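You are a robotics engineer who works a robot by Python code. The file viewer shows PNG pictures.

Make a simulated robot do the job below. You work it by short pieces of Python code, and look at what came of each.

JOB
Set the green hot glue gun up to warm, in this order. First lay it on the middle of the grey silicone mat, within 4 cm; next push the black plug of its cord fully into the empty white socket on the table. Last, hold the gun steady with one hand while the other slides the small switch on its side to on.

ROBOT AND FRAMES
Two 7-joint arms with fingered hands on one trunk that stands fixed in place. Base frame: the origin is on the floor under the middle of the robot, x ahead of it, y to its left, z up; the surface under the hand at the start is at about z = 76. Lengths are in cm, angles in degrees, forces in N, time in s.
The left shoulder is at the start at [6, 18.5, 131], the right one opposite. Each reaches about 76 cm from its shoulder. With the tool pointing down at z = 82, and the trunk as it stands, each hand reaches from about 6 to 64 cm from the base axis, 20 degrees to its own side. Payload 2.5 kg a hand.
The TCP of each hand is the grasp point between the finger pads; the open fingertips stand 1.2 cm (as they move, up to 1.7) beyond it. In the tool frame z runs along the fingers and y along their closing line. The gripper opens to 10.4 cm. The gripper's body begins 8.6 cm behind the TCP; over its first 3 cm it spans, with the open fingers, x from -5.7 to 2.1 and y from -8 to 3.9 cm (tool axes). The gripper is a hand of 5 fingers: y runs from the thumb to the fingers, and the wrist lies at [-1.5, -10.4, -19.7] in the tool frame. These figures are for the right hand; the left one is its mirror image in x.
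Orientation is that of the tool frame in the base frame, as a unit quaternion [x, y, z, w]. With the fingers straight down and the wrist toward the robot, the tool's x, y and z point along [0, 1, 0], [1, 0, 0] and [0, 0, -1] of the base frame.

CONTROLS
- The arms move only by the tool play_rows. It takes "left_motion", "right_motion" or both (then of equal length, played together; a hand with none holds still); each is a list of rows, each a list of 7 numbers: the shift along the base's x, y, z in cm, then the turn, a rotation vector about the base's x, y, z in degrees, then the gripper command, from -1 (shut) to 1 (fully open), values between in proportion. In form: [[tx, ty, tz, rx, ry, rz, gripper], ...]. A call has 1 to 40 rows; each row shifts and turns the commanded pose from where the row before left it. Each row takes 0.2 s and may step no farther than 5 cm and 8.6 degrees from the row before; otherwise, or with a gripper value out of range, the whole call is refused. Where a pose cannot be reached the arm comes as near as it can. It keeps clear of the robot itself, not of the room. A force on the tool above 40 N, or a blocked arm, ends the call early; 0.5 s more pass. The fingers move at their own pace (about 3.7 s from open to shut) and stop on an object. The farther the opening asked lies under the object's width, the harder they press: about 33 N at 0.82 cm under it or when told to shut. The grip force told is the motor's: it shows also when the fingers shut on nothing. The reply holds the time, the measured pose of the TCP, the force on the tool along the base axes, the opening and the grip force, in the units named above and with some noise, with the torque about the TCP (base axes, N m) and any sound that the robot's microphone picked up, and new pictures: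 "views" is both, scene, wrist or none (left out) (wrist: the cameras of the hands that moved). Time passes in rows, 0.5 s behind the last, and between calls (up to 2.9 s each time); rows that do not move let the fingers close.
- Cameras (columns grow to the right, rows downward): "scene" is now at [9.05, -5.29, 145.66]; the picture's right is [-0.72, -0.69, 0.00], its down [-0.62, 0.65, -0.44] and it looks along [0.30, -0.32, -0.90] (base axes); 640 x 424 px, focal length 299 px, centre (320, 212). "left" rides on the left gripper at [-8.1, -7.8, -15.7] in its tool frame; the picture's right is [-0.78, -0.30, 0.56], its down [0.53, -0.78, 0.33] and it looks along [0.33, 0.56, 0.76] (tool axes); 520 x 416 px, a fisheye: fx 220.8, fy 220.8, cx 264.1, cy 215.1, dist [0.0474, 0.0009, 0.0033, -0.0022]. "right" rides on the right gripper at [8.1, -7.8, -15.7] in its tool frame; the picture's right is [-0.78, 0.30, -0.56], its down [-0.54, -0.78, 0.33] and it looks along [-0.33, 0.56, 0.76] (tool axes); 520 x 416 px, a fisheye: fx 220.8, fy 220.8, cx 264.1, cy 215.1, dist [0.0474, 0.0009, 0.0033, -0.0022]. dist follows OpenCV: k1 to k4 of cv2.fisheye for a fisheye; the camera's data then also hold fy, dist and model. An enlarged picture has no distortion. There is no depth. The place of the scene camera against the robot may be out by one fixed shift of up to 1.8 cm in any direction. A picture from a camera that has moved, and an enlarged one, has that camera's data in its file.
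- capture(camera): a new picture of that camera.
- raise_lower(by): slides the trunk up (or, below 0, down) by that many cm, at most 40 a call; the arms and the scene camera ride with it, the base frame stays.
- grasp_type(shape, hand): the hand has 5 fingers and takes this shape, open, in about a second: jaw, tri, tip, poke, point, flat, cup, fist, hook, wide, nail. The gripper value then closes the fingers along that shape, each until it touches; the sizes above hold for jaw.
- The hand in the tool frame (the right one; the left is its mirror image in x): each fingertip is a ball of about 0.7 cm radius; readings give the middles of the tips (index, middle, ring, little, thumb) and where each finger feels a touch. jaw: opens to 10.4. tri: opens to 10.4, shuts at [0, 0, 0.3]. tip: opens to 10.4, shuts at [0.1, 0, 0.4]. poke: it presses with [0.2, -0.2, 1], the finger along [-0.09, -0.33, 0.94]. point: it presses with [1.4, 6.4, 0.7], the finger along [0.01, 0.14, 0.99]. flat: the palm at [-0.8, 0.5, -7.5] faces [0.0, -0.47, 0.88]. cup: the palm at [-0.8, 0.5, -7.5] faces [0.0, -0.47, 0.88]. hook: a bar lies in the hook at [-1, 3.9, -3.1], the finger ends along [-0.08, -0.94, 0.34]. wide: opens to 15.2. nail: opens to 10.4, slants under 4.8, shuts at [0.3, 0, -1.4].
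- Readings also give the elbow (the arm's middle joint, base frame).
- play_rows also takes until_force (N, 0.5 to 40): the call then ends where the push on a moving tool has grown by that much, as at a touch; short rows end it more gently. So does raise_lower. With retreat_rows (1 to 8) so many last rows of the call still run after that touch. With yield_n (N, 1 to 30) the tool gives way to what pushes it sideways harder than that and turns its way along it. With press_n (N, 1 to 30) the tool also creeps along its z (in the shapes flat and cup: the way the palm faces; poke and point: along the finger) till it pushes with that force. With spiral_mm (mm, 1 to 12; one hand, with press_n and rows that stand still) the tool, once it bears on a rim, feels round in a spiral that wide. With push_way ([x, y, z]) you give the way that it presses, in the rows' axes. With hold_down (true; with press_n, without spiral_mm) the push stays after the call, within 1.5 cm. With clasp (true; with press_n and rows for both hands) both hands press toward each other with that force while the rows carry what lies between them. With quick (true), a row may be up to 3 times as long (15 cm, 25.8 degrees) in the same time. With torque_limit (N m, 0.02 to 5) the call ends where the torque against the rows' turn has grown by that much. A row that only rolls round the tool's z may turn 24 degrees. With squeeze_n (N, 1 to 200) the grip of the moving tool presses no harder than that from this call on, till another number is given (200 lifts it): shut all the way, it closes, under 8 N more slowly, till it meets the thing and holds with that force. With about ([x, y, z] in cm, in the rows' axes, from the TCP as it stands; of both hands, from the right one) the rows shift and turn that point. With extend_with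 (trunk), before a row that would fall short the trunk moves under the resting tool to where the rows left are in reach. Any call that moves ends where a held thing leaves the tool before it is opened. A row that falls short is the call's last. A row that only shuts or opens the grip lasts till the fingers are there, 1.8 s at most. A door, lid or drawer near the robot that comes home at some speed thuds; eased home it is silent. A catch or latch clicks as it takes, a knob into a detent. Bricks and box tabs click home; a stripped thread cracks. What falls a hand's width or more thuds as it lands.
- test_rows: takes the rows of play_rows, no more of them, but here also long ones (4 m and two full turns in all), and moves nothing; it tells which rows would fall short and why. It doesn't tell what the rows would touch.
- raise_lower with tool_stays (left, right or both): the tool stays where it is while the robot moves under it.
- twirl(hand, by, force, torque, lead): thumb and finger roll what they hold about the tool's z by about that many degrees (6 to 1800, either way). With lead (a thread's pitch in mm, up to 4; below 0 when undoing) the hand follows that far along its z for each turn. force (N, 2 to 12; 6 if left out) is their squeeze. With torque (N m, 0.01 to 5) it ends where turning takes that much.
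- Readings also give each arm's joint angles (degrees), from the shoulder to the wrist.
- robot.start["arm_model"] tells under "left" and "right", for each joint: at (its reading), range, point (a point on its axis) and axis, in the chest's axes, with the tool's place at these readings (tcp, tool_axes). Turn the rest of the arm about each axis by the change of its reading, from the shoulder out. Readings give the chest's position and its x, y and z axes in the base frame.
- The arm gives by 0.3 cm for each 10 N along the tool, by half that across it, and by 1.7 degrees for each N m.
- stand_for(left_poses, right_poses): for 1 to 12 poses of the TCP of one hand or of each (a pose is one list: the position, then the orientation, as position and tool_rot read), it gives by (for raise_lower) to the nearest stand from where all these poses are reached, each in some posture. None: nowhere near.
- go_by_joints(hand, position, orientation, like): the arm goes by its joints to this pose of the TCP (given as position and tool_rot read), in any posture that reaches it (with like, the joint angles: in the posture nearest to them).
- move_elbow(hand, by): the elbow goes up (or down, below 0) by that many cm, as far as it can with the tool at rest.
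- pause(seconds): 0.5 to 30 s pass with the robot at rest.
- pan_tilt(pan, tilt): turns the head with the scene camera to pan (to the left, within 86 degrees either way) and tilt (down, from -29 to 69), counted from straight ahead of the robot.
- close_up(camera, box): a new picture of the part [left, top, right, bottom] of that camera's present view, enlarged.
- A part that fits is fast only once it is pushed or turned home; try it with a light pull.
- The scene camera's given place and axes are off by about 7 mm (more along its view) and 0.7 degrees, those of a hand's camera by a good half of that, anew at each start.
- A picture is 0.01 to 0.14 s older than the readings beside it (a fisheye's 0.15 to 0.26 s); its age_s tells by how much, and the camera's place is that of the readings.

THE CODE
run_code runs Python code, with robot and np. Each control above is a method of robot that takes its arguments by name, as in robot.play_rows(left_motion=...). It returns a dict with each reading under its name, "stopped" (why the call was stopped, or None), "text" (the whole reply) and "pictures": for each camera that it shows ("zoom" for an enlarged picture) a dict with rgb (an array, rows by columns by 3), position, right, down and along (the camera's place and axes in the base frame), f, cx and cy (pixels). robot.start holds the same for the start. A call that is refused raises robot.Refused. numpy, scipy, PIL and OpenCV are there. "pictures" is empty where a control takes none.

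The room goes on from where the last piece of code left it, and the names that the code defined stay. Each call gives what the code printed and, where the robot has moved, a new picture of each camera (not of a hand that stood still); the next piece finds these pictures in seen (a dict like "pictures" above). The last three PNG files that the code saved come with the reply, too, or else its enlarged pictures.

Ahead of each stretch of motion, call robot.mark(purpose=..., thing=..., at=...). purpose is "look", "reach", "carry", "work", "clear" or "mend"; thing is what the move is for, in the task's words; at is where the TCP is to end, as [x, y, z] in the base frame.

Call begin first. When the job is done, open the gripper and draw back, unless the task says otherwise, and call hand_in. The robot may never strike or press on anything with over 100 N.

Request:
begin()

```text
The code runs in /workdir/runs/start0.
time_s: 0.0
left_position: [32.19, -5.13, 101.97]
left_tool_rot: [0.707, 0.707, -0.001, 0.0]
left_wrist_force: [-0.6, -0.1, 0.1]
left_moment: [0.0, -0.01, 0.01]
left_opening: 10.37
left_gripper_force: 0.0
left_shape: jaw
left_fingertips: [[-0.56, 5.83, 0.28], [1.08, 5.93, 0.42], [2.79, 5.98, 0.04], [4.22, 5.7, -1.95], [0.05, -5.86, 0.19]]
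left_joint angles: [19.0, -1.2, -61.7, 123.5, -18.1, -114.6, 52.7]
left_elbow: [15.82, 16.01, 105.76]
right_position: [35.16, -37.99, 99.49]
right_tool_rot: [0.707, 0.707, 0.0, -0.001]
right_wrist_force: [0.2, -0.3, 0.1]
right_moment: [0.04, 0.01, 0.04]
right_opening: 10.37
right_gripper_force: 0.1
right_shape: jaw
right_fingertips: [[0.63, 5.82, 0.26], [-1.13, 5.88, 0.37], [-2.81, 5.93, 0.04], [-4.3, 5.72, -1.91], [-0.06, -5.94, 0.24]]
right_joint angles: [-49.6, 64.8, 34.8, 119.0, 56.6, -47.3, 17.9]
right_elbow: [-0.78, -43.21, 123.36]
trunk travel left (down, up): [-70.5, 23.5]
chest position: [-0.03, -0.04, 130.97]
chest axes: [[1.0, -0.0002, 0.0], [0.0002, 1.0, 0.0], [0.0, 0.0, 1.0]]
head pan, tilt: [-46.4, 64.2]
at 0 s; pictures: scene, right, left
```

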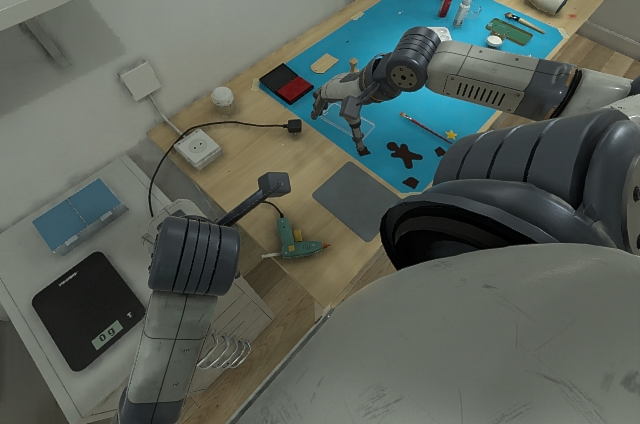

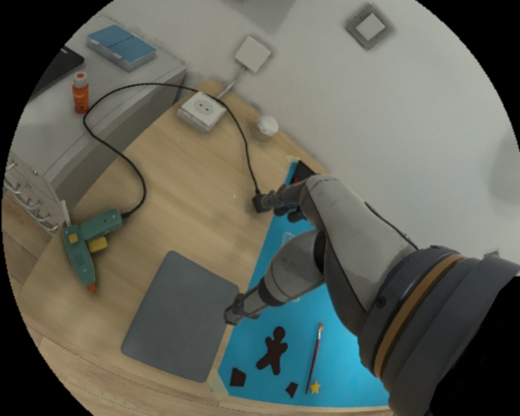

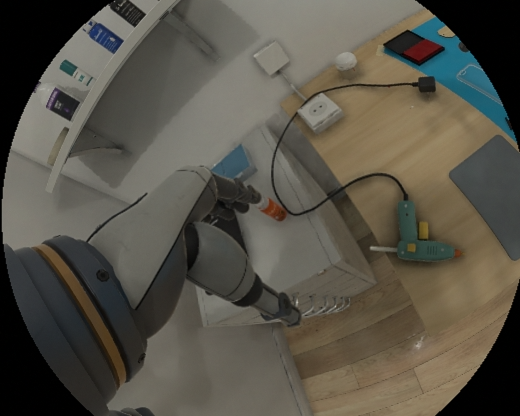

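```python
import numpy as np, cv2, json
from PIL import Image
S=robot.start
print(S.keys())
for k,p in S['pictures'].items():
    print(k,{a:(b if a!='rgb' else b.shape) for a,b in p.items()})
print(S['arm_model'])
def cu(cam,box,name):
    r=robot.close_up(camera=cam,box=box)
    p=r['pictures']['zoom']
    Image.fromarray(p['rgb']).save(name)
    return p
zg=cu('scene',[250,190,350,270],'zg.png')
zs=cu('scene',[160,110,240,180],'zs.png')
zp=cu('scene',[265,105,325,150],'zp.png')
print({a:(b if a!='rgb' else b.shape) for a,b in zg.items()})
```

```text
dict_keys(['stopped', 'text', 'time_s', 'left_position', 'left_tool_rot', 'left_wrist_force', 'left_moment', 'left_opening', 'left_gripper_force', 'left_shape', 'left_fingertips', 'left_joint angles', 'left_elbow', 'right_position', 'right_tool_rot', 'right_wrist_force', 'right_moment', 'right_opening', 'right_gripper_force', 'right_shape', 'right_fingertips', 'right_joint angles', 'right_elbow', 'trunk travel left (down, up)', 'chest position', 'chest axes', 'head pan, tilt', 'pictures', 'arm_model'])
scene {'position': array([  9.05,  -5.29, 145.66]), 'right': array([-0.7242, -0.6896,  0.    ]), 'down': array([-0.6207,  0.6519, -0.4357]), 'along': array([ 0.3004, -0.3155, -0.9001]), 'f': 299.2, 'cx': 320.0, 'cy': 212.0, 'age_s': 0.027, 'rgb': (424, 640, 3)}
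right {'position': array([ 27.25, -29.75, 115.05]), 'right': array([ 0.2966, -0.7754,  0.5574]), 'down': array([-0.7767, -0.5354, -0.3316]), 'along': array([ 0.5556, -0.3347, -0.7611]), 'f': 220.8, 'cx': 264.1, 'cy': 215.1, 'fy': 220.8, 'dist': array([ 0.0474,  0.0009,  0.0033, -0.0022]), 'model': 'fisheye', 'age_s': 0.235, 'rgb': (416, 520, 3)}
left {'position': array([ 24.18, -13.24, 117.64]), 'right': array([-0.2969, -0.7752, -0.5576]), 'down': array([-0.7769,  0.5356, -0.331 ]), 'along': array([ 0.5552,  0.3349, -0.7612]), 'f': 220.8, 'cx': 264.1, 'cy': 215.1, 'fy': 220.8, 'dist': array([ 0.0474,  0.0009,  0.0033, -0.0022]), 'model': 'fisheye', 'age_s': 0.188, 'rgb': (416, 520, 3)}
{'left': {'at': [19.01, -1.2, -61.74, 123.45, -18.05, -114.64, 52.7], 'range': [[-66.0, 170.0], [-23.0, 147.0], [-147.0, 147.0], [2.0, 144.0], [-164.0, 164.0], [-115.0, 115.0], [-172.0, 172.0]], 'point': [[6.0, 12.62, 0.0], [6.0, 18.5, 0.0], [8.64, 18.33, -7.66], [15.67, 16.17, -25.18], [18.28, 9.15, -21.04], [21.62, -3.64, -9.29], [24.93, -3.64, -13.69]], 'axis': [[0.0, -1.0, 0.0], [0.9455, 0.0, 0.3257], [-0.3256, 0.021, 0.9453], [-0.836, -0.4734, -0.2775], [-0.189, 0.7231, -0.6643], [-0.6352, -0.606, -0.4789], [-0.6019, -0.0002, 0.7986]], 'slides': [False, False, False, False, False, False, False], 'tcp': [32.07, -5.13, -29.02], 'tool_axes': [[-0.0001, 1.0, 0.0001], [1.0, 0.0001, 0.0001], [0.0001, 0.0001, -1.0]]}, 'right': {'at': [-49.65, 64.83, 34.82, 118.99, 56.65, -47.29, 17.86], 'range': [[-66.0, 170.0], [-23.0, 147.0], [-147.0, 147.0], [2.0, 144.0], [-164.0, 164.0], [-115.0, 115.0], [-172.0, 172.0]], 'point': [[6.0, -12.62, 0.0], [6.0, -18.5, 0.0], [3.37, -25.83, -2.23], [-0.9, -43.42, -8.02], [7.47, -43.36, -9.79], [24.56, -39.36, -11.93], [27.87, -39.36, -16.32]], 'axis': [[0.0, -1.0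, 0.0], [-0.6475, 0.0, 0.7621], [-0.3241, -0.9051, -0.2754], [0.1965, -0.3491, 0.9163], [0.9665, 0.2263, -0.121], [0.2459, -0.9515, 0.1847], [0.6017, 0.0004, -0.7987]], 'slides': [False, False, False, False, False, False, False], 'tcp': [35.0, -37.85, -31.65], 'tool_axes': [[-0.001, 1.0, -0.0002], [1.0, 0.001, -0.0001], [-0.0001, -0.0002, -1.0]]}}
{'position': array([  9.05,  -5.29, 145.66]), 'right': array([-0.7242, -0.6896,  0.    ]), 'down': array([-0.6207,  0.6519, -0.4357]), 'along': array([ 0.3004, -0.3155, -0.9001]), 'f': 1585.7, 'cx': 426.0, 'cy': 116.6, 'age_s': 0.027, 'rgb': (424, 640, 3)}
at 0 s; pictures: zg.png, zs.png, zp.png
```

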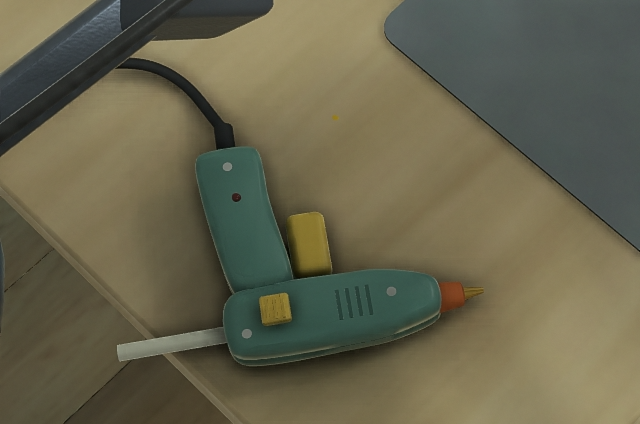

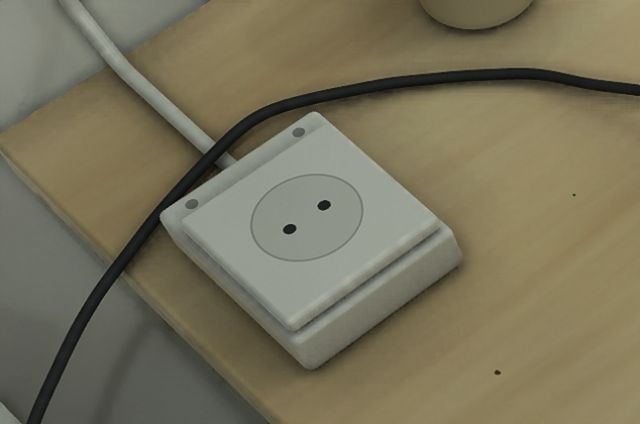

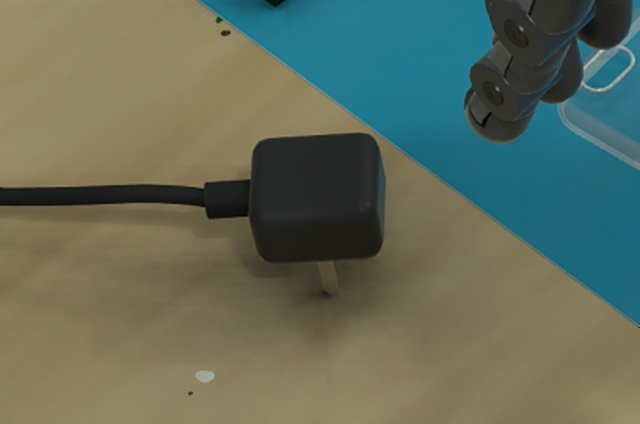

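```python
zpr=cu('right',[238,183,288,223],'zpr.png')
zpl=cu('left',[402,65,452,105],'zpl.png')
zgl=cu('left',[360,180,480,280],'zgl.png')
print({a:(b if a!='rgb' else b.shape) for a,b in zpr.items()})
```

```text
{'position': array([ 27.25, -29.75, 115.05]), 'right': array([ 0.2966, -0.7754,  0.5574]), 'down': array([-0.7767, -0.5354, -0.3316]), 'along': array([ 0.5556, -0.3347, -0.7611]), 'f': 1939.8, 'cx': 269.5, 'cy': 367.6, 'age_s': 0.235, 'rgb': (520, 520, 3)}
at 0 s; pictures: zpr.png, zpl.png, zgl.png
```

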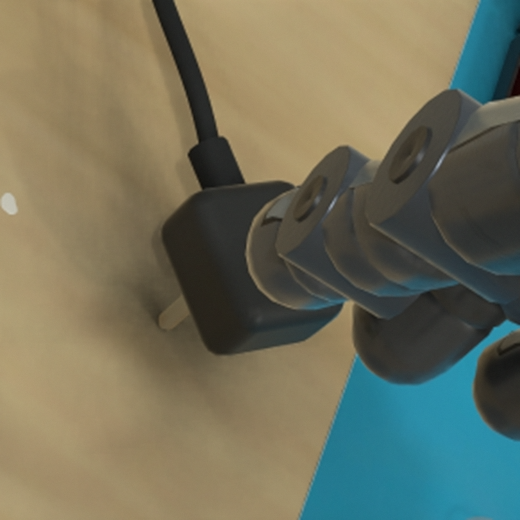

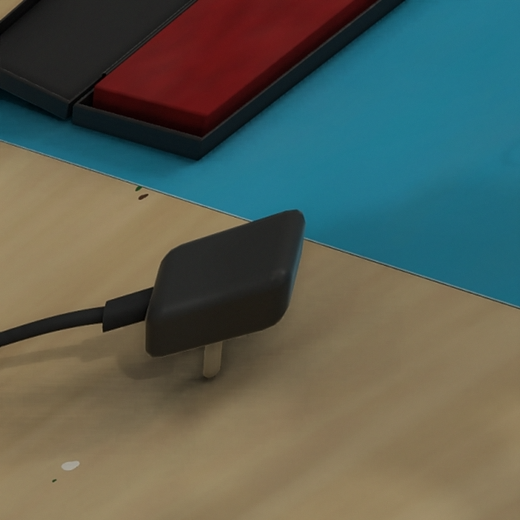

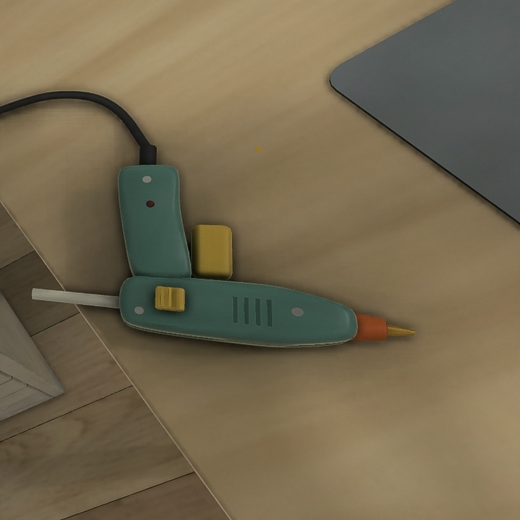

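```python
def ray(p,uv):
    u,v=uv
    if p.get('model')=='fisheye':
        K=np.array([[p['f'],0,p['cx']],[0,p['fy'],p['cy']],[0,0,1]])
        x,y=cv2.fisheye.undistortPoints(np.array([[[u,v]]],float),K,np.array(p['dist']))[0,0]
    else:
        x=(u-p['cx'])/p['f']; y=(v-p['cy'])/p.get('fy',p['f'])
    d=x*np.array(p['right'])+y*np.array(p['down'])+np.array(p['along'])
    return np.array(p['position']),d/np.linalg.norm(d)
def onz(p,uv,z):
    o,d=ray(p,uv); return o+d*(z-o[2])/d[2]
def tri(*obs):
    A=np.zeros((3,3));b=np.zeros(3);rs=[]
    for p,uv in obs:
        o,d=ray(p,uv);M=np.eye(3)-np.outer(d,d);A+=M;b+=M@o;rs.append((o,M))
    X=np.linalg.solve(A,b)
    return X,[round(float(np.linalg.norm(M@(X-o))),2) for o,M in rs]
def proj(p,X):
    d=np.array(X,float)-p['position']
    c=np.array([d@p['right'],d@p['down'],d@p['along']])
    if p.get('model')=='fisheye':
        r=np.hypot(c[0],c[1]);th=np.arctan2(r,c[2]);k=p['dist']
        td=th*(1+k[0]*th**2+k[1]*th**4+k[2]*th**6+k[3]*th**8)
        return np.array([p['cx']+p['f']*td*c[0]/r,p['cy']+p['fy']*td*c[1]/r])
    return np.array([p['cx']+p['f']*c[0]/c[2],p['cy']+p.get('fy',p['f'])*c[1]/c[2]])
np.set_printoptions(precision=2,suppress=True,linewidth=160)
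zgr=cu('right',[45,190,145,300],'zgr.png')
zsr=cu('right',[170,80,240,140],'zsr.png')
zsl=cu('left',[290,85,355,140],'zsl.png')
```

```text
at 0 s; pictures: zgr.png, zsr.png, zsl.png
```

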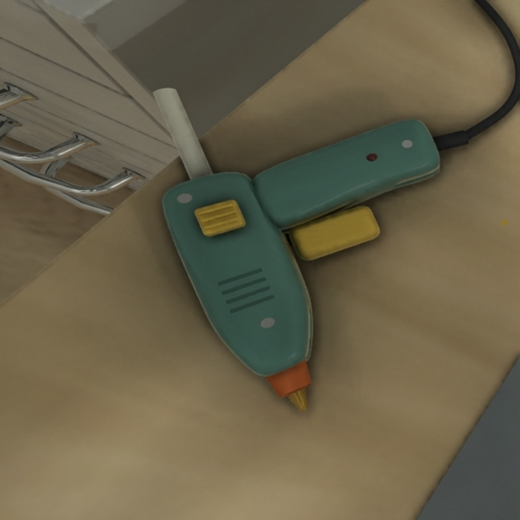

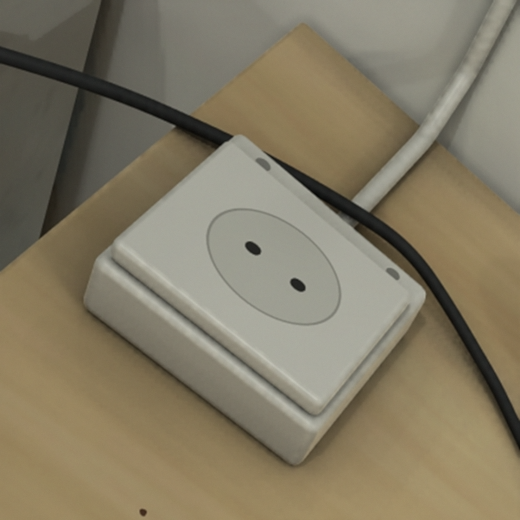

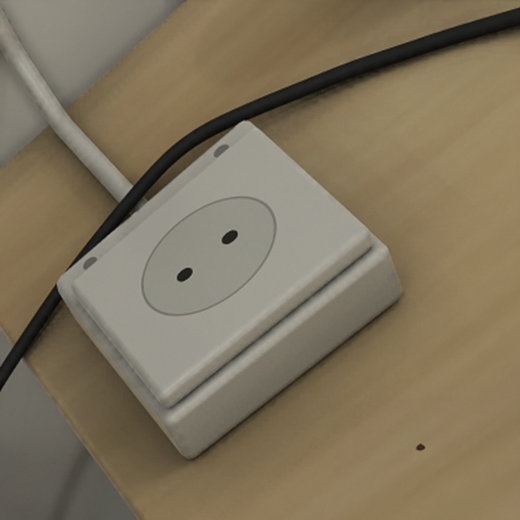

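```python
def T(name,*obs):
    X,e=tri(*obs); s=f"{name:14s}{X} {e}"
    if len(obs)==3:
        s+=f"  LR: {tri(*obs[1:])[0]} {tri(*obs[1:])[1]}"
    print(s); return X
T('hole1',(zs,(289.5,229)),(zsl,(184.5,274.5)),(zsr,(253,248)))
T('hole2',(zs,(324,205)),(zsl,(229.5,237)),(zsr,(298,285)))
T('speck',(zs,(497,372)),(zsl,(420,447)),(zsr,(143,512)))
T('screw1',(zs,(191.5,204)),(zsl,(90,262)),(zsr,(263,163)))
T('screw2',(zs,(299,132)),(zsl,(221,151)),(zsr,(393,273)))
T('g handle screw',(zg,(227,167)),(zgl,(147,179)),(zgr,(407,144)))
T('g led',(zg,(236.5,197.5)),(zgl,(150.5,204)),(zgr,(372,157)))
T('g rear screw',(zg,(247,333.5)),(zgl,(139,310)),(zgr,(184,198)))
T('g front screw',(zg,(391,291.5)),(zgl,(297.5,312)),(zgr,(268,322.5)))
T('g tip',(zg,(484,290.5)),(zgl,(415,332)),(zgr,(304,409)))
T('g stick end',(zg,(118,353)),(zgl,(32,294)),(zgr,(164,91)))
T('switch top',(zg,(275.5,309)),(zgl,(169,298)),(zgr,(220,216)))
T('speck y',(zg,(335,117)),(zgl,(259,149)),(zgr,(504,221)))
T('pin',(zp,(330,292)),(zpl,(210,376)),(zpr,(164,324)))
T('white speck',(zp,(205,376)),(zpl,(70,465)),(zpr,(9,203)))
T('relief',(zp,(205,200)),(zpl,(105,316)),(zpr,(208,146)))
```

```text
hole1         [ 70.47 -19.78  78.65] [0.6, 0.67, 0.2]  LR: [ 69.13 -20.12  79.9 ] [0.29, 0.29]
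hole2         [ 70.35 -21.69  78.75] [0.61, 0.66, 0.21]  LR: [ 69.1  -21.97  79.93] [0.3, 0.3]
speck         [ 59.88 -22.25  75.32] [0.67, 0.69, 0.14]  LR: [ 58.79 -22.54  76.8 ] [0.23, 0.23]
screw1        [ 75.91 -17.69  77.65] [0.61, 0.69, 0.2]  LR: [ 74.3  -18.1   79.01] [0.29, 0.29]
screw2        [ 75.51 -23.7   77.94] [0.61, 0.65, 0.21]  LR: [ 74.22 -23.93  79.06] [0.3, 0.3]
g handle screw[ 36.96 -21.4   77.79] [0.68, 0.7, 0.1]  LR: [ 36.6  -21.72  79.51] [0.01, 0.01]
g led         [ 35.55 -20.63  77.67] [0.65, 0.68, 0.15]  LR: [ 35.26 -20.97  79.39] [0.03, 0.03]
g rear screw  [ 30.45 -16.39  77.4 ] [0.57, 0.68, 0.22]  LR: [ 30.34 -16.88  79.23] [0.09, 0.09]
g front screw [ 27.14 -22.29  77.66] [0.65, 0.72, 0.26]  LR: [ 27.19 -22.55  79.52] [0.15, 0.15]
g tip         [ 24.45 -25.58  76.55] [0.72, 0.8, 0.35]  LR: [ 24.69 -25.69  78.69] [0.21, 0.21]
g stick end   [ 34.49 -11.86  75.77] [0.49, 0.62, 0.2]  LR: [ 34.19 -12.5   77.56] [0.05, 0.05]
switch top    [ 30.28 -18.01  77.81] [0.6, 0.69, 0.24]  LR: [ 30.2  -18.43  79.64] [0.1, 0.1]
speck y       [ 35.97 -27.41  75.82] [0.76, 0.7, 0.19]  LR: [ 35.7  -27.5   77.61] [0.06, 0.06]
pin           [ 53.69 -42.65  77.92] [0.72, 0.45, 0.38]  LR: [ 53.84 -43.04  77.97] [0.2, 0.2]
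white speck   [ 54.53 -38.12  77.28] [0.73, 0.52, 0.3]  LR: [ 54.33 -38.3   77.8 ] [0.21, 0.21]
relief        [ 57.04 -41.04  80.52] [0.66, 0.47, 0.37]  LR: [ 57.04 -41.33  80.69] [0.26, 0.26]
at 0 s; pictures: none, as the robot has not moved
```

```python
zwl=cu('left',[392,228,442,268],'zwl.png')
zwr=cu('right',[55,218,100,263],'zwr.png')
zall=cu('scene',[130,60,450,300],'zall.png')
```

```text
at 0 s; pictures: zwl.png, zwr.png, zall.png
```

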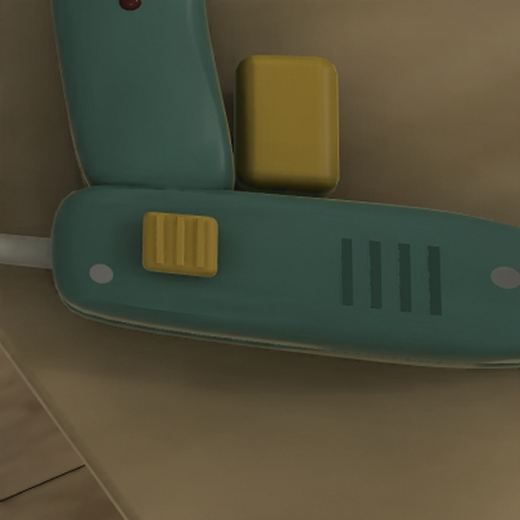

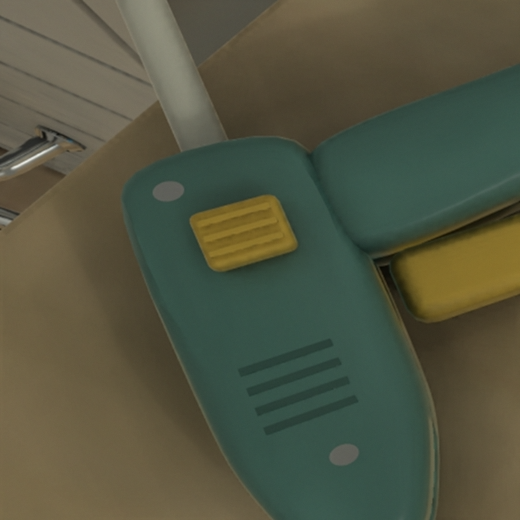

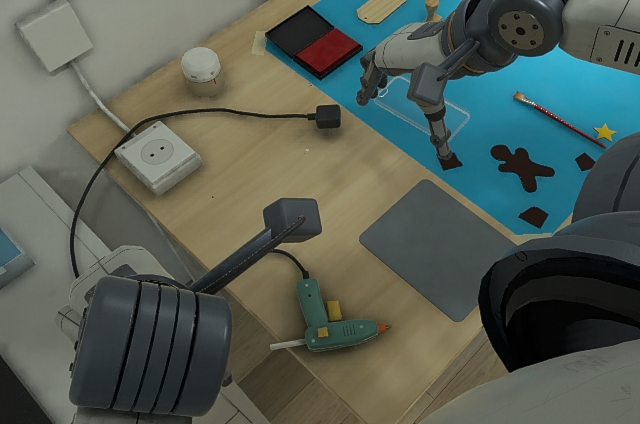

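```python
from scipy.spatial.transform import Rotation as Rot
def toolpose(r,h):
    return np.array(r[h+'_position'],float),Rot.from_quat(r[h+'_tool_rot']).as_matrix()
def tips_w(r,h):
    p,R=toolpose(r,h); return p+np.array(r[h+'_fingertips'])@R.T
def draw(p,pts,name=None,rad=None,col=(255,0,0),img=None):
    im=np.ascontiguousarray(p['rgb']).copy() if img is None else img
    for X in pts:
        uv=proj(p,X)
        if not np.all(np.abs(uv)<5000): continue
        c=tuple(int(round(a*16)) for a in uv)
        cv2.circle(im,c,24,col,-1,cv2.LINE_AA,4)
        if rad:
            o=np.array(p['position']);d=np.array(X)-o;d/=np.linalg.norm(d)
            a=np.cross(d,[1,0,0]);a/=np.linalg.norm(a);b=np.cross(d,a)
            P=np.array([proj(p,X+rad*(np.cos(t)*a+np.sin(t)*b)) for t in np.linspace(0,2*np.pi,40)])
            cv2.polylines(im,[np.round(P*16).astype(np.int32)],True,col,1,cv2.LINE_AA,4)
    if name: Image.fromarray(im).save(name)
    return im
zf_s=cu('scene',[300,95,390,160],'t.png')
zf_r1=cu('right',[210,292,260,342],'t.png')
zf_r2=cu('right',[245,175,315,245],'t.png')
zf_l1=cu('left',[265,290,315,340],'t.png')
zf_l2=cu('left',[205,165,275,235],'t.png')
import os; os.remove('t.png')
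draw(zf_s,tips_w(S,'right'),'a.png',0.7)
Image.fromarray(np.hstack([draw(zf_r1,tips_w(S,'right'),None,0.7),draw(zf_r2,tips_w(S,'right'),None,0.7)])).save('b.png')
Image.fromarray(np.hstack([draw(zf_l1,tips_w(S,'left'),None,0.7),draw(zf_l2,tips_w(S,'left'),None,0.7)])).save('c.png')
```

```text
at 0 s; pictures: a.png, b.png, c.png
```

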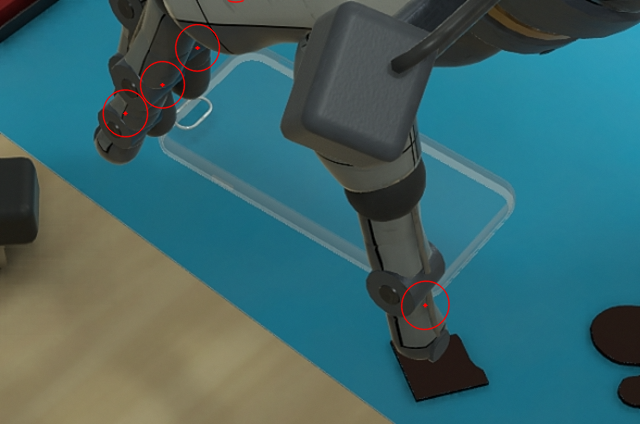

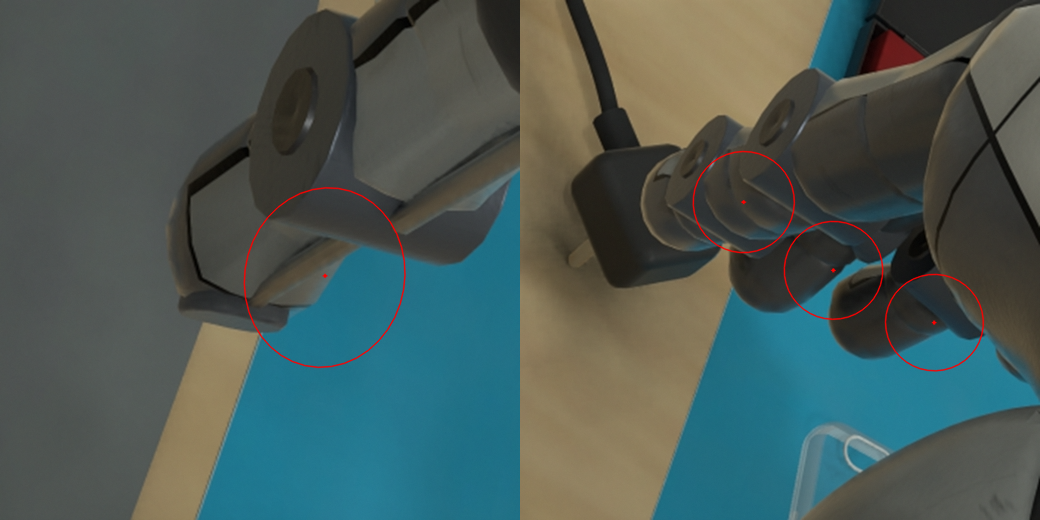

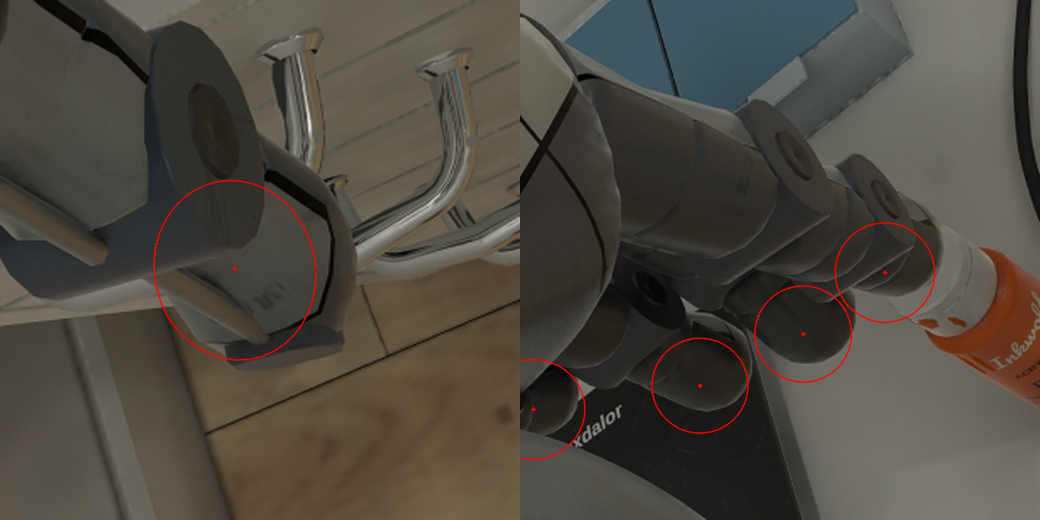

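```python
from scipy.optimize import least_squares
for p in (zg,zs,zp,zall,zf_s,S['pictures']['scene']): p['cam']='scene'
for p in (zgl,zsl,zpl,zwl,zf_l1,zf_l2,S['pictures']['left']): p['cam']='left'
for p in (zgr,zsr,zpr,zwr,zf_r1,zf_r2,S['pictures']['right']): p['cam']='right'
def cu(cam,box,name=None):
    r=robot.close_up(camera=cam,box=[int(round(b)) for b in box])
    p=r['pictures']['zoom']; p['cam']=cam
    if name: Image.fromarray(p['rgb']).save(name)
    return p
CAL={'scene':np.zeros(6),'left':np.zeros(6),'right':np.zeros(6)}
def cor(p,cal=None):
    c=(cal or CAL)[p['cam']]
    R=np.array([p['right'],p['down'],p['along']]).T
    q=dict(p); q['position']=np.array(p['position'])+R@c[:3]
    R2=R@Rot.from_rotvec(np.radians(c[3:])).as_matrix()
    q['right'],q['down'],q['along']=R2.T
    return q
OBS={
'hole1':[(zs,(289.5,229)),(zsl,(184.5,274.5)),(zsr,(253,248))],
'hole2':[(zs,(324,205)),(zsl,(229.5,237)),(zsr,(298,285))],
'T speck':[(zs,(497,372)),(zsl,(420,447)),(zsr,(143,512))],
'screw1':[(zs,(191.5,204)),(zsl,(90,262)),(zsr,(263,163))],
'screw2':[(zs,(299,132)),(zsl,(221,151)),(zsr,(393,273))],
'g hscrew':[(zg,(227,167)),(zgl,(147,179)),(zgr,(407,144))],
'g led':[(zg,(236.5,197.5)),(zgl,(150.5,204)),(zgr,(372,157))],
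'g rscrew':[(zg,(247,333.5)),(zgl,(139,310)),(zgr,(184,198))],
'g fscrew':[(zg,(391,291.5)),(zgl,(297.5,312)),(zgr,(268,322.5))],
'g tip':[(zg,(484,290.5)),(zgl,(415,332)),(zgr,(304,409))],
'g stick':[(zg,(118,353)),(zgl,(32,294)),(zgr,(164,91))],
'g switch':[(zg,(275.5,309)),(zwl,(179,243)),(zwr,(241,231))],
'T specky':[(zg,(335,117)),(zgl,(259,149)),(zgr,(504,221))],
'pin':[(zp,(330,292)),(zpl,(210,376)),(zpr,(164,324))],
'T wspeck':[(zp,(205,376)),(zpl,(70,465)),(zpr,(9,203))],
'relief':[(zp,(205,200)),(zpl,(105,316)),(zpr,(208,146))],
}
tr=tips_w(S,'right'); tl=tips_w(S,'left')
FIX=[(zf_r2,(169,203),tr[0]),(zf_r2,(256,265),tr[1]),(zf_r2,(356,313),tr[2]),(zf_r1,(250,250),tr[4]),
(zf_l2,(375,247),tl[0]),(zf_l2,(288,315),tl[1]),(zf_l2,(185,364),tl[2]),(zf_l1,(270,272),tl[4]),
(zf_s,(117,141),tr[0]),(zf_s,(155,116),tr[1]),(zf_s,(192,76),tr[2]),(zf_s,(420,338),tr[4])]
def perp(p,uv,X,cal):
    o,d=ray(cor(p,cal),uv); v=X-o; return v-d*(v@d),np.linalg.norm(v)
def BA(zt0=76,zs_=0.7,verbose=True):
    global CAL,PT,ZT
    names=list(OBS)
    x0=np.concatenate([CAL['scene'],CAL['left'],CAL['right'],[zt0]]+[tri(*[(cor(p),uv) for p,uv in OBS[n]])[0] for n in names])
    def f(x):
        cal={'scene':x[:6],'left':x[6:12],'right':x[12:18]}
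        r=[x[:3]/1.1,x[3:6]/0.5,x[6:9]/0.3,x[9:12]/0.3,x[12:15]/0.3,x[15:18]/0.3,[(x[18]-zt0)/zs_]]
        for i,n in enumerate(names):
            X=x[19+3*i:22+3*i]
            for p,uv in OBS[n]:
                e,L=perp(p,uv,X,cal); r.append(e/(0.03+0.0007*L))
            if n.startswith('T '): r.append([(X[2]-x[18])/0.03])
        for p,uv,X in FIX:
            e,L=perp(p,uv,X,cal); r.append(e/0.15)
        return np.concatenate(r)
    s=least_squares(f,x0,loss='soft_l1',f_scale=2)
    x=s.x; CAL={'scene':x[:6],'left':x[6:12],'right':x[12:18]}; ZT=x[18]
    PT={n:x[19+3*i:22+3*i] for i,n in enumerate(names)}
    sd=np.sqrt(np.diag(np.linalg.inv(s.jac.T@s.jac)))
    if verbose:
        print(CAL,'ZT',ZT,sd[18])
        for i,n in enumerate(names): print(f"{n:10s}",PT[n],'sd',sd[19+3*i:22+3*i],[round(float(np.linalg.norm(perp(p,uv,PT[n],CAL)[0])),2) for p,uv in OBS[n]])
        print([round(float(np.linalg.norm(perp(p,uv,X,CAL)[0])),2) for p,uv,X in FIX])
BA()
```

```text
{'scene': array([-0.28, -0.32, -0.09,  0.49,  0.45, -0.18]), 'left': array([-0.09,  0.29,  0.32,  0.16, -0.11,  0.12]), 'right': array([ 0.77,  0.1 , -0.5 ,  0.08, -0.11, -0.07])} ZT 75.49725496446405 0.479889937215335
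hole1      [ 70.69 -20.03  78.85] sd [0.55 0.12 0.5 ] [0.03, 0.01, 0.01]
hole2      [ 70.71 -21.95  78.83] sd [0.56 0.12 0.5 ] [0.03, 0.01, 0.01]
T speck    [ 60.07 -22.51  75.49] sd [0.41 0.11 0.48] [0.04, 0.02, 0.04]
screw1     [ 75.95 -17.94  78.01] sd [0.63 0.14 0.52] [0.03, 0.02, 0.01]
screw2     [ 75.98 -23.99  77.96] sd [0.64 0.14 0.53] [0.03, 0.02, 0.01]
g hscrew   [ 37.04 -21.62  78.05] sd [0.19 0.09 0.46] [0.02, 0.01, 0.02]
g led      [ 35.61 -20.84  78.01] sd [0.18 0.09 0.46] [0.02, 0.01, 0.01]
g rscrew   [ 30.43 -16.6   78.12] sd [0.15 0.1  0.46] [0.01, 0.01, 0.01]
g fscrew   [ 27.19 -22.49  78.02] sd [0.13 0.1  0.46] [0.01, 0.01, 0.0]
g tip      [ 24.53 -25.81  76.8 ] sd [0.12 0.12 0.47] [0.08, 0.02, 0.04]
g stick    [ 34.36 -12.15  76.75] sd [0.18 0.12 0.49] [0.04, 0.02, 0.01]
g switch   [ 30.25 -18.2   78.47] sd [0.14 0.1  0.46] [0.03, 0.02, 0.01]
T specky   [ 36.23 -27.76  75.5 ] sd [0.18 0.12 0.48] [0.03, 0.04, 0.05]
pin        [ 55.91 -44.59  75.27] sd [0.46 0.32 0.63] [0.08, 0.02, 0.02]
T wspeck   [ 56.15 -39.33  75.5 ] sd [0.37 0.21 0.48] [0.03, 0.02, 0.02]
relief     [ 59.2  -42.67  78.39] sd [0.48 0.29 0.56] [0.04, 0.02, 0.01]
[0.06, 0.06, 0.08, 0.1, 0.11, 0.05, 0.09, 0.16, 0.12, 0.1, 0.05, 0.09]
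at 0 s; pictures: none, as the robot has not moved
```

```python
def projN(p,X):
    d=np.asarray(X,float)-p['position']
    a,b,c=d@p['right'],d@p['down'],d@p['along']
    if p.get('model')=='fisheye':
        r=np.hypot(a,b)+1e-9;th=np.arctan2(r,c);k=p['dist']
        td=th*(1+k[0]*th**2+k[1]*th**4+k[2]*th**6+k[3]*th**8)
        return p['cx']+p['f']*td*a/r,p['cy']+p['fy']*td*b/r
    return p['cx']+p['f']*a/c,p['cy']+p.get('fy',p['f'])*b/c
def ortho(p,xr,yr,z,s=20,name=None,grid=5):
    # picture: up = +x, left = +y
    xs=np.arange(xr[1],xr[0],-1/s); ys=np.arange(yr[1],yr[0],-1/s)
    Y,X=np.meshgrid(ys,xs)
    u,v=projN(cor(p),np.stack([X,Y,np.full_like(X,z)],-1))
    im=cv2.remap(np.ascontiguousarray(p['rgb']),u.astype(np.float32),v.astype(np.float32),cv2.INTER_CUBIC)
    ov=im.copy()
    for x in range(int(np.ceil(xr[0]/grid))*grid,int(xr[1])+1,grid):
        r=int(round((xr[1]-x)*s)); cv2.line(ov,(0,r),(im.shape[1],r),(255,255,255),1)
    for y in range(int(np.ceil(yr[0]/grid))*grid,int(yr[1])+1,grid):
        c=int(round((yr[1]-y)*s)); cv2.line(ov,(c,0),(c,im.shape[0]),(255,255,255),1)
    im=cv2.addWeighted(im,0.75,ov,0.25,0)
    for x in range(int(np.ceil(xr[0]/grid))*grid,int(xr[1])+1,grid):
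        cv2.putText(im,str(x),(2,int((xr[1]-x)*s)-2),0,0.4,(255,255,0),1)
    for y in range(int(np.ceil(yr[0]/grid))*grid,int(yr[1])+1,grid):
        cv2.putText(im,str(y),(int((yr[1]-y)*s)+2,12),0,0.4,(255,255,0),1)
    if name: Image.fromarray(im).save(name)
    return im
zm=cu('scene',[300,150,420,250]); zmr=cu('right',[110,240,260,390])
ortho(zall,(15,85),(-60,0),ZT,12,'a.png')
ortho(zg,(22,42),(-30,-10),ZT+1.6,40,'b.png',2)
Image.fromarray(np.hstack([ortho(zm,(16,44),(-52,-26),ZT+.2,20,None,2),ortho(zmr,(16,44),(-52,-26),ZT+.2,20,None,2)])).save('c.png')
```

```text
at 0 s; pictures: a.png, b.png, c.png
```

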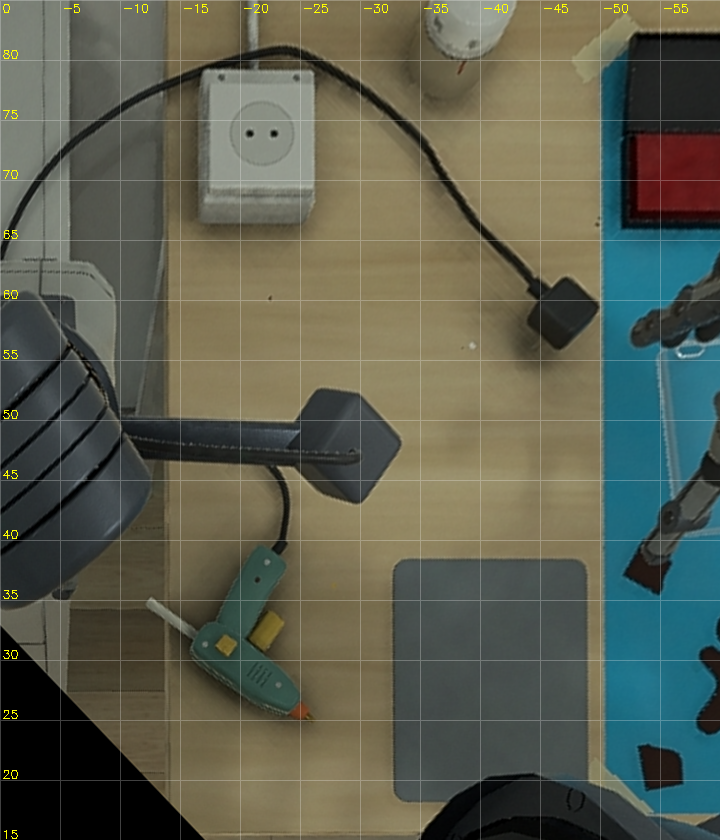

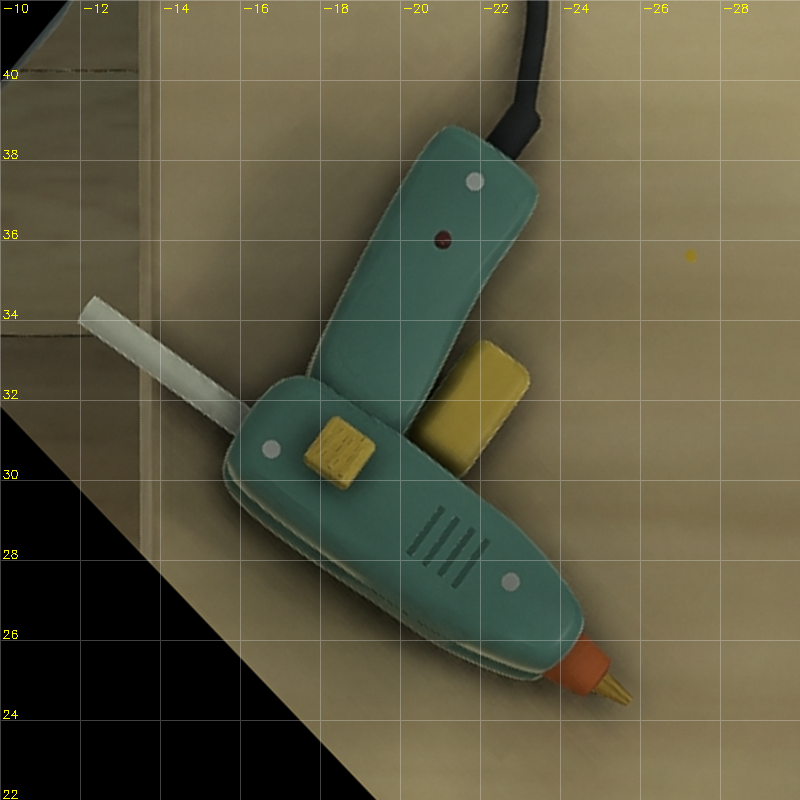

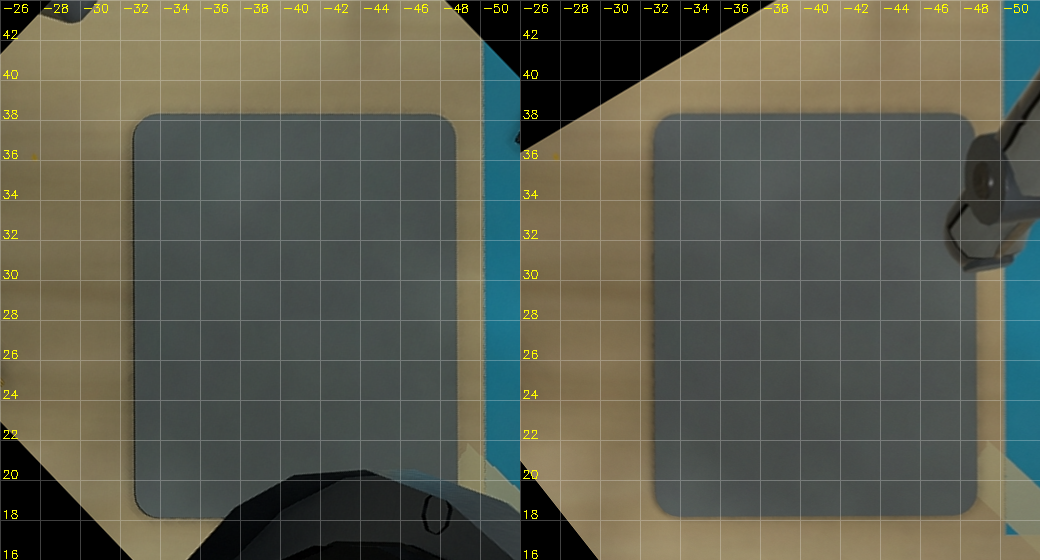

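```python
BA(75.92,0.15)
def up(p,box,k=3,gain=2.0):
    l,t,r,b=box
    im=cv2.resize(p['rgb'][t:b,l:r],None,fx=k,fy=k,interpolation=cv2.INTER_CUBIC)
    im=np.clip(im.astype(float)*gain,0,255).astype(np.uint8)
    for x in range((l//20+1)*20,r,20):
        cv2.line(im,(int((x-l+.5)*k),0),(int((x-l+.5)*k),8),(255,0,0),1); cv2.putText(im,str(x),(int((x-l)*k)-10,20),0,0.35,(255,0,0),1)
    for y in range((t//20+1)*20,b,20):
        cv2.line(im,(0,int((y-t+.5)*k)),(8,int((y-t+.5)*k)),(255,0,0),1); cv2.putText(im,str(y),(10,int((y-t)*k)+4),0,0.35,(255,0,0),1)
    return im
Image.fromarray(up(zp,(180,110,420,320))).save('a.png')
Image.fromarray(up(zpl,(80,190,330,400))).save('b.png')
Image.fromarray(up(zpr,(130,120,360,370))).save('c.png')
```

```text
{'scene': array([-0.31, -0.35,  0.07,  0.51,  0.49, -0.18]), 'left': array([-0.09,  0.29,  0.25,  0.18, -0.07,  0.09]), 'right': array([ 0.77,  0.09, -0.59,  0.1 , -0.15, -0.06])} ZT 75.87516771211992 0.14806321639232817
hole1      [ 70.32 -20.03  79.19] sd [0.33 0.12 0.28] [0.03, 0.01, 0.01]
hole2      [ 70.34 -21.94  79.18] sd [0.33 0.12 0.28] [0.03, 0.01, 0.01]
T speck    [ 59.78 -22.5   75.87] sd [0.2  0.11 0.15] [0.04, 0.02, 0.04]
screw1     [ 75.53 -17.96  78.37] sd [0.38 0.13 0.29] [0.03, 0.03, 0.01]
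screw2     [ 75.57 -23.97  78.32] sd [0.39 0.14 0.3 ] [0.03, 0.02, 0.01]
g hscrew   [ 36.93 -21.61  78.36] sd [0.14 0.09 0.25] [0.02, 0.01, 0.02]
g led      [ 35.51 -20.84  78.32] sd [0.13 0.09 0.25] [0.02, 0.01, 0.01]
g rscrew   [ 30.36 -16.62  78.44] sd [0.12 0.1  0.26] [0.01, 0.02, 0.01]
g fscrew   [ 27.14 -22.48  78.32] sd [0.11 0.1  0.26] [0.01, 0.01, 0.0]
g tip      [ 24.5  -25.78  77.11] sd [0.11 0.11 0.28] [0.08, 0.02, 0.04]
g stick    [ 34.26 -12.2   77.08] sd [0.14 0.1  0.27] [0.04, 0.02, 0.01]
g switch   [ 30.18 -18.21  78.78] sd [0.12 0.1  0.26] [0.03, 0.02, 0.01]
T specky   [ 36.11 -27.71  75.88] sd [0.12 0.1  0.15] [0.03, 0.04, 0.05]
pin        [ 55.63 -44.4   75.67] sd [0.3  0.23 0.38] [0.08, 0.02, 0.02]
T wspeck   [ 55.88 -39.2   75.87] sd [0.18 0.13 0.15] [0.03, 0.02, 0.01]
relief     [ 58.91 -42.5   78.76] sd [0.31 0.2  0.33] [0.03, 0.02, 0.01]
[0.05, 0.07, 0.09, 0.12, 0.13, 0.05, 0.1, 0.19, 0.11, 0.09, 0.04, 0.07]
at 0 s; pictures: a.png, b.png, c.png
```

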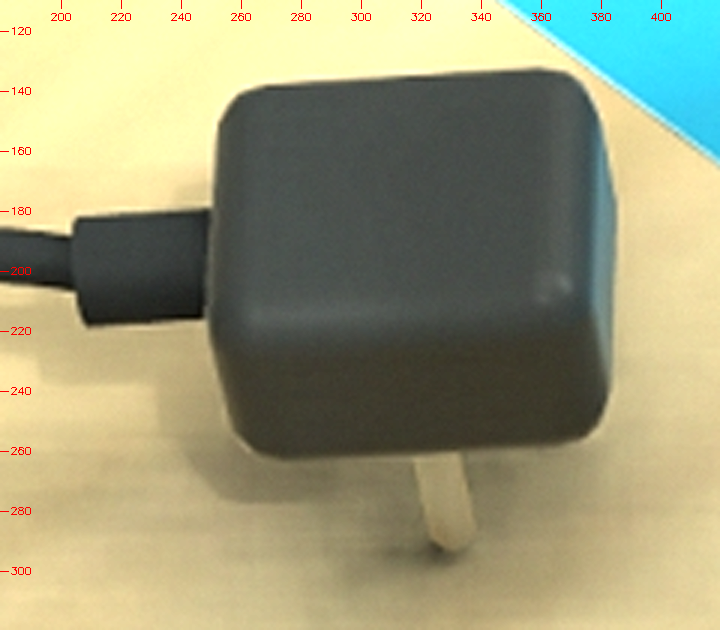

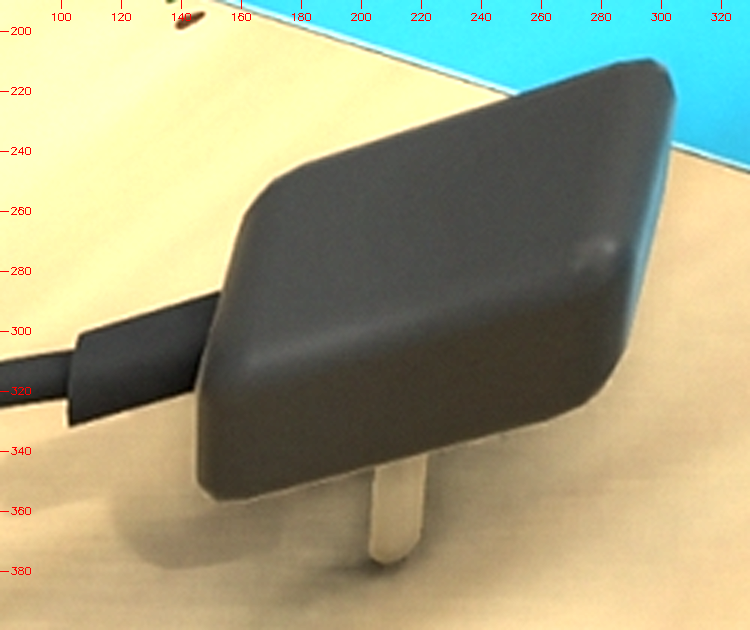

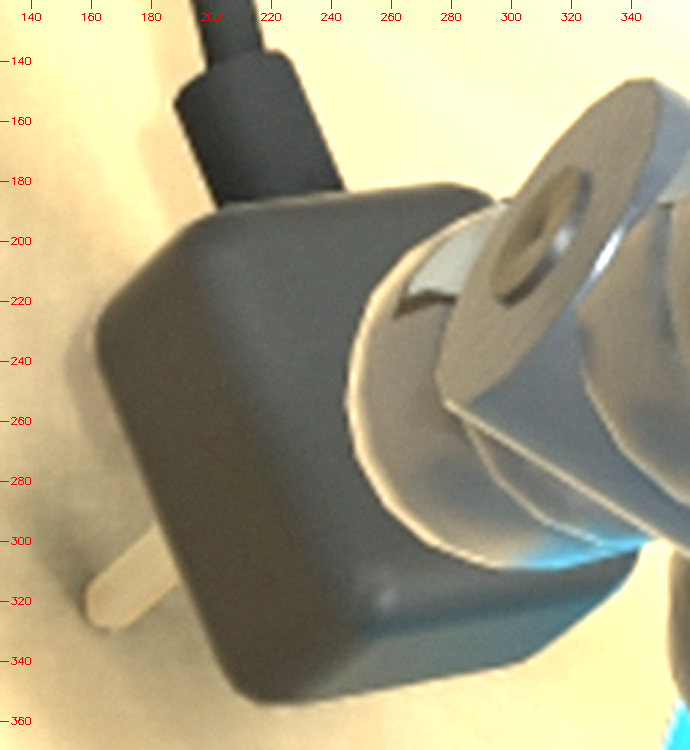

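```python
def U(box,pts,k=3): return [((x+.5)/k-.5+box[0],(y+.5)/k-.5+box[1]) for x,y in pts]
SIL=[(zp,U((180,110),[(270,86),(400,77),(540,68),(585,85),(606,140),(616,220),(612,380),(595,430),(540,444),(400,453),(290,459),(238,430),(218,360),(209,290),(216,140),(232,100)])),
(zpl,U((80,190),[(310,162),(460,113),(620,62),(665,68),(674,110),(652,230),(626,350),(595,400),(540,422),(360,468),(240,499),(203,492),(196,420),(215,315),(242,222),(268,182)])),
(zpr,U((130,120),[(230,205),(340,192),(440,183),(185,222),(125,282),(96,340),(115,420),(170,550),(222,670),(270,704),(400,685),(510,664),(570,630),(620,588)]))]
def sdbox(P,h,r):
    q=np.abs(P)-(h-r); return np.linalg.norm(np.maximum(q,0),axis=-1)+np.minimum(q.max(-1),0)-r
def raymin(o,d,c,R,h,r):
    t0=(c-o)@d; t=t0+np.linspace(-4,4,161)
    return sdbox((o+t[:,None]*d-c)@R,h,r).min()
PINS=[(zp,U((180,110),[(450,527)])[0]),(zpl,U((80,190),[(394,541)])[0]),(zpr,U((130,120),[(112,604)])[0])]
REL=[(zp,U((180,110),[(79,272)])[0]),(zpl,U((80,190),[(74,380)])[0]),(zpr,U((130,120),[(231,79)])[0])]
def fplug(x):
    c=x[:3];R=Rot.from_euler('ZYX',x[3:6],degrees=True).as_matrix();h=x[6:9];r=x[9]
    off={id(zp):x[13:16],id(zpl):x[16:19],id(zpr):x[19:22]}
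    res=[]
    for p,uvs in SIL:
        for uv in uvs:
            o,d=ray(cor(p),uv); res.append(raymin(o+off[id(p)],d,c,R,h,r)/0.03)
    pin=c+R@[0,0.95,-x[10]]; rel=c+R@[x[11],0,x[12]]
    for L,X in((PINS,pin),(REL,rel)):
        for p,uv in L: res+=list(perp(p,uv,X-off[id(p)],CAL)[0]/0.03)
    res+=list(x[13:22]/0.05)+[(pin[2]-0.2-ZT)/0.05]
    return np.array(res)
s=least_squares(fplug,[56.6,-44.8,79,42,8,0,1.8,1.7,1.1,0.4,2.8,3,0]+[0]*9)
xp=s.x;print(xp,np.abs(s.fun).max())

AM=S['arm_model']
def FK(h,q,chest=np.array([0,0,131.])):
    m=AM[h];R=np.eye(3);t=np.zeros(3);pts=[]
    for i in range(7):
        p=np.array(m['point'][i]);a=np.array(m['axis'][i]);a=a/np.linalg.norm(a)
        pts.append(R@p+t+chest)
        Ri=Rot.from_rotvec(a*np.radians(q[i]-m['at'][i])).as_matrix()
        t=R@(p-Ri@p)+t;R=R@Ri
    return R@np.array(m['tcp'])+t+chest,R@np.array(m['tool_axes']).T,np.array(pts)
for e in (2,10,20,30,40,60):
    q=list(AM['right']['at']);q[3]=e;p,R,P=FK('right',q);print(e,np.linalg.norm(P[5]-P[1]),R.T@(P[5]-p))
```

```text
[ 56.35 -44.82  78.97  44.01   4.79  -0.21   1.98   1.76   1.16   0.55   2.9    3.43   0.17   0.02   0.01   0.01  -0.02  -0.02  -0.02   0.     0.01   0.01] 1.5949508837415602
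2 53.06009840101005 [ -1.5  -10.44 -19.72]
10 53.14555766824174 [ -1.5  -10.44 -19.72]
20 52.888475284380945 [ -1.5  -10.44 -19.72]
30 52.22902420877894 [ -1.5  -10.44 -19.72]
40 51.17222883615174 [ -1.5  -10.44 -19.72]
60 47.90178241249397 [ -1.5  -10.44 -19.72]
at 0 s; pictures: none, as the robot has not moved
```

```python
zcl=cu('left',[190,100,420,340],'a.png')
zcr=cu('right',[10,10,200,240],'b.png')
zcs=cu('scene',[0,130,330,424],'c.png')
```

```text
at 0 s; pictures: a.png, b.png, c.png
```

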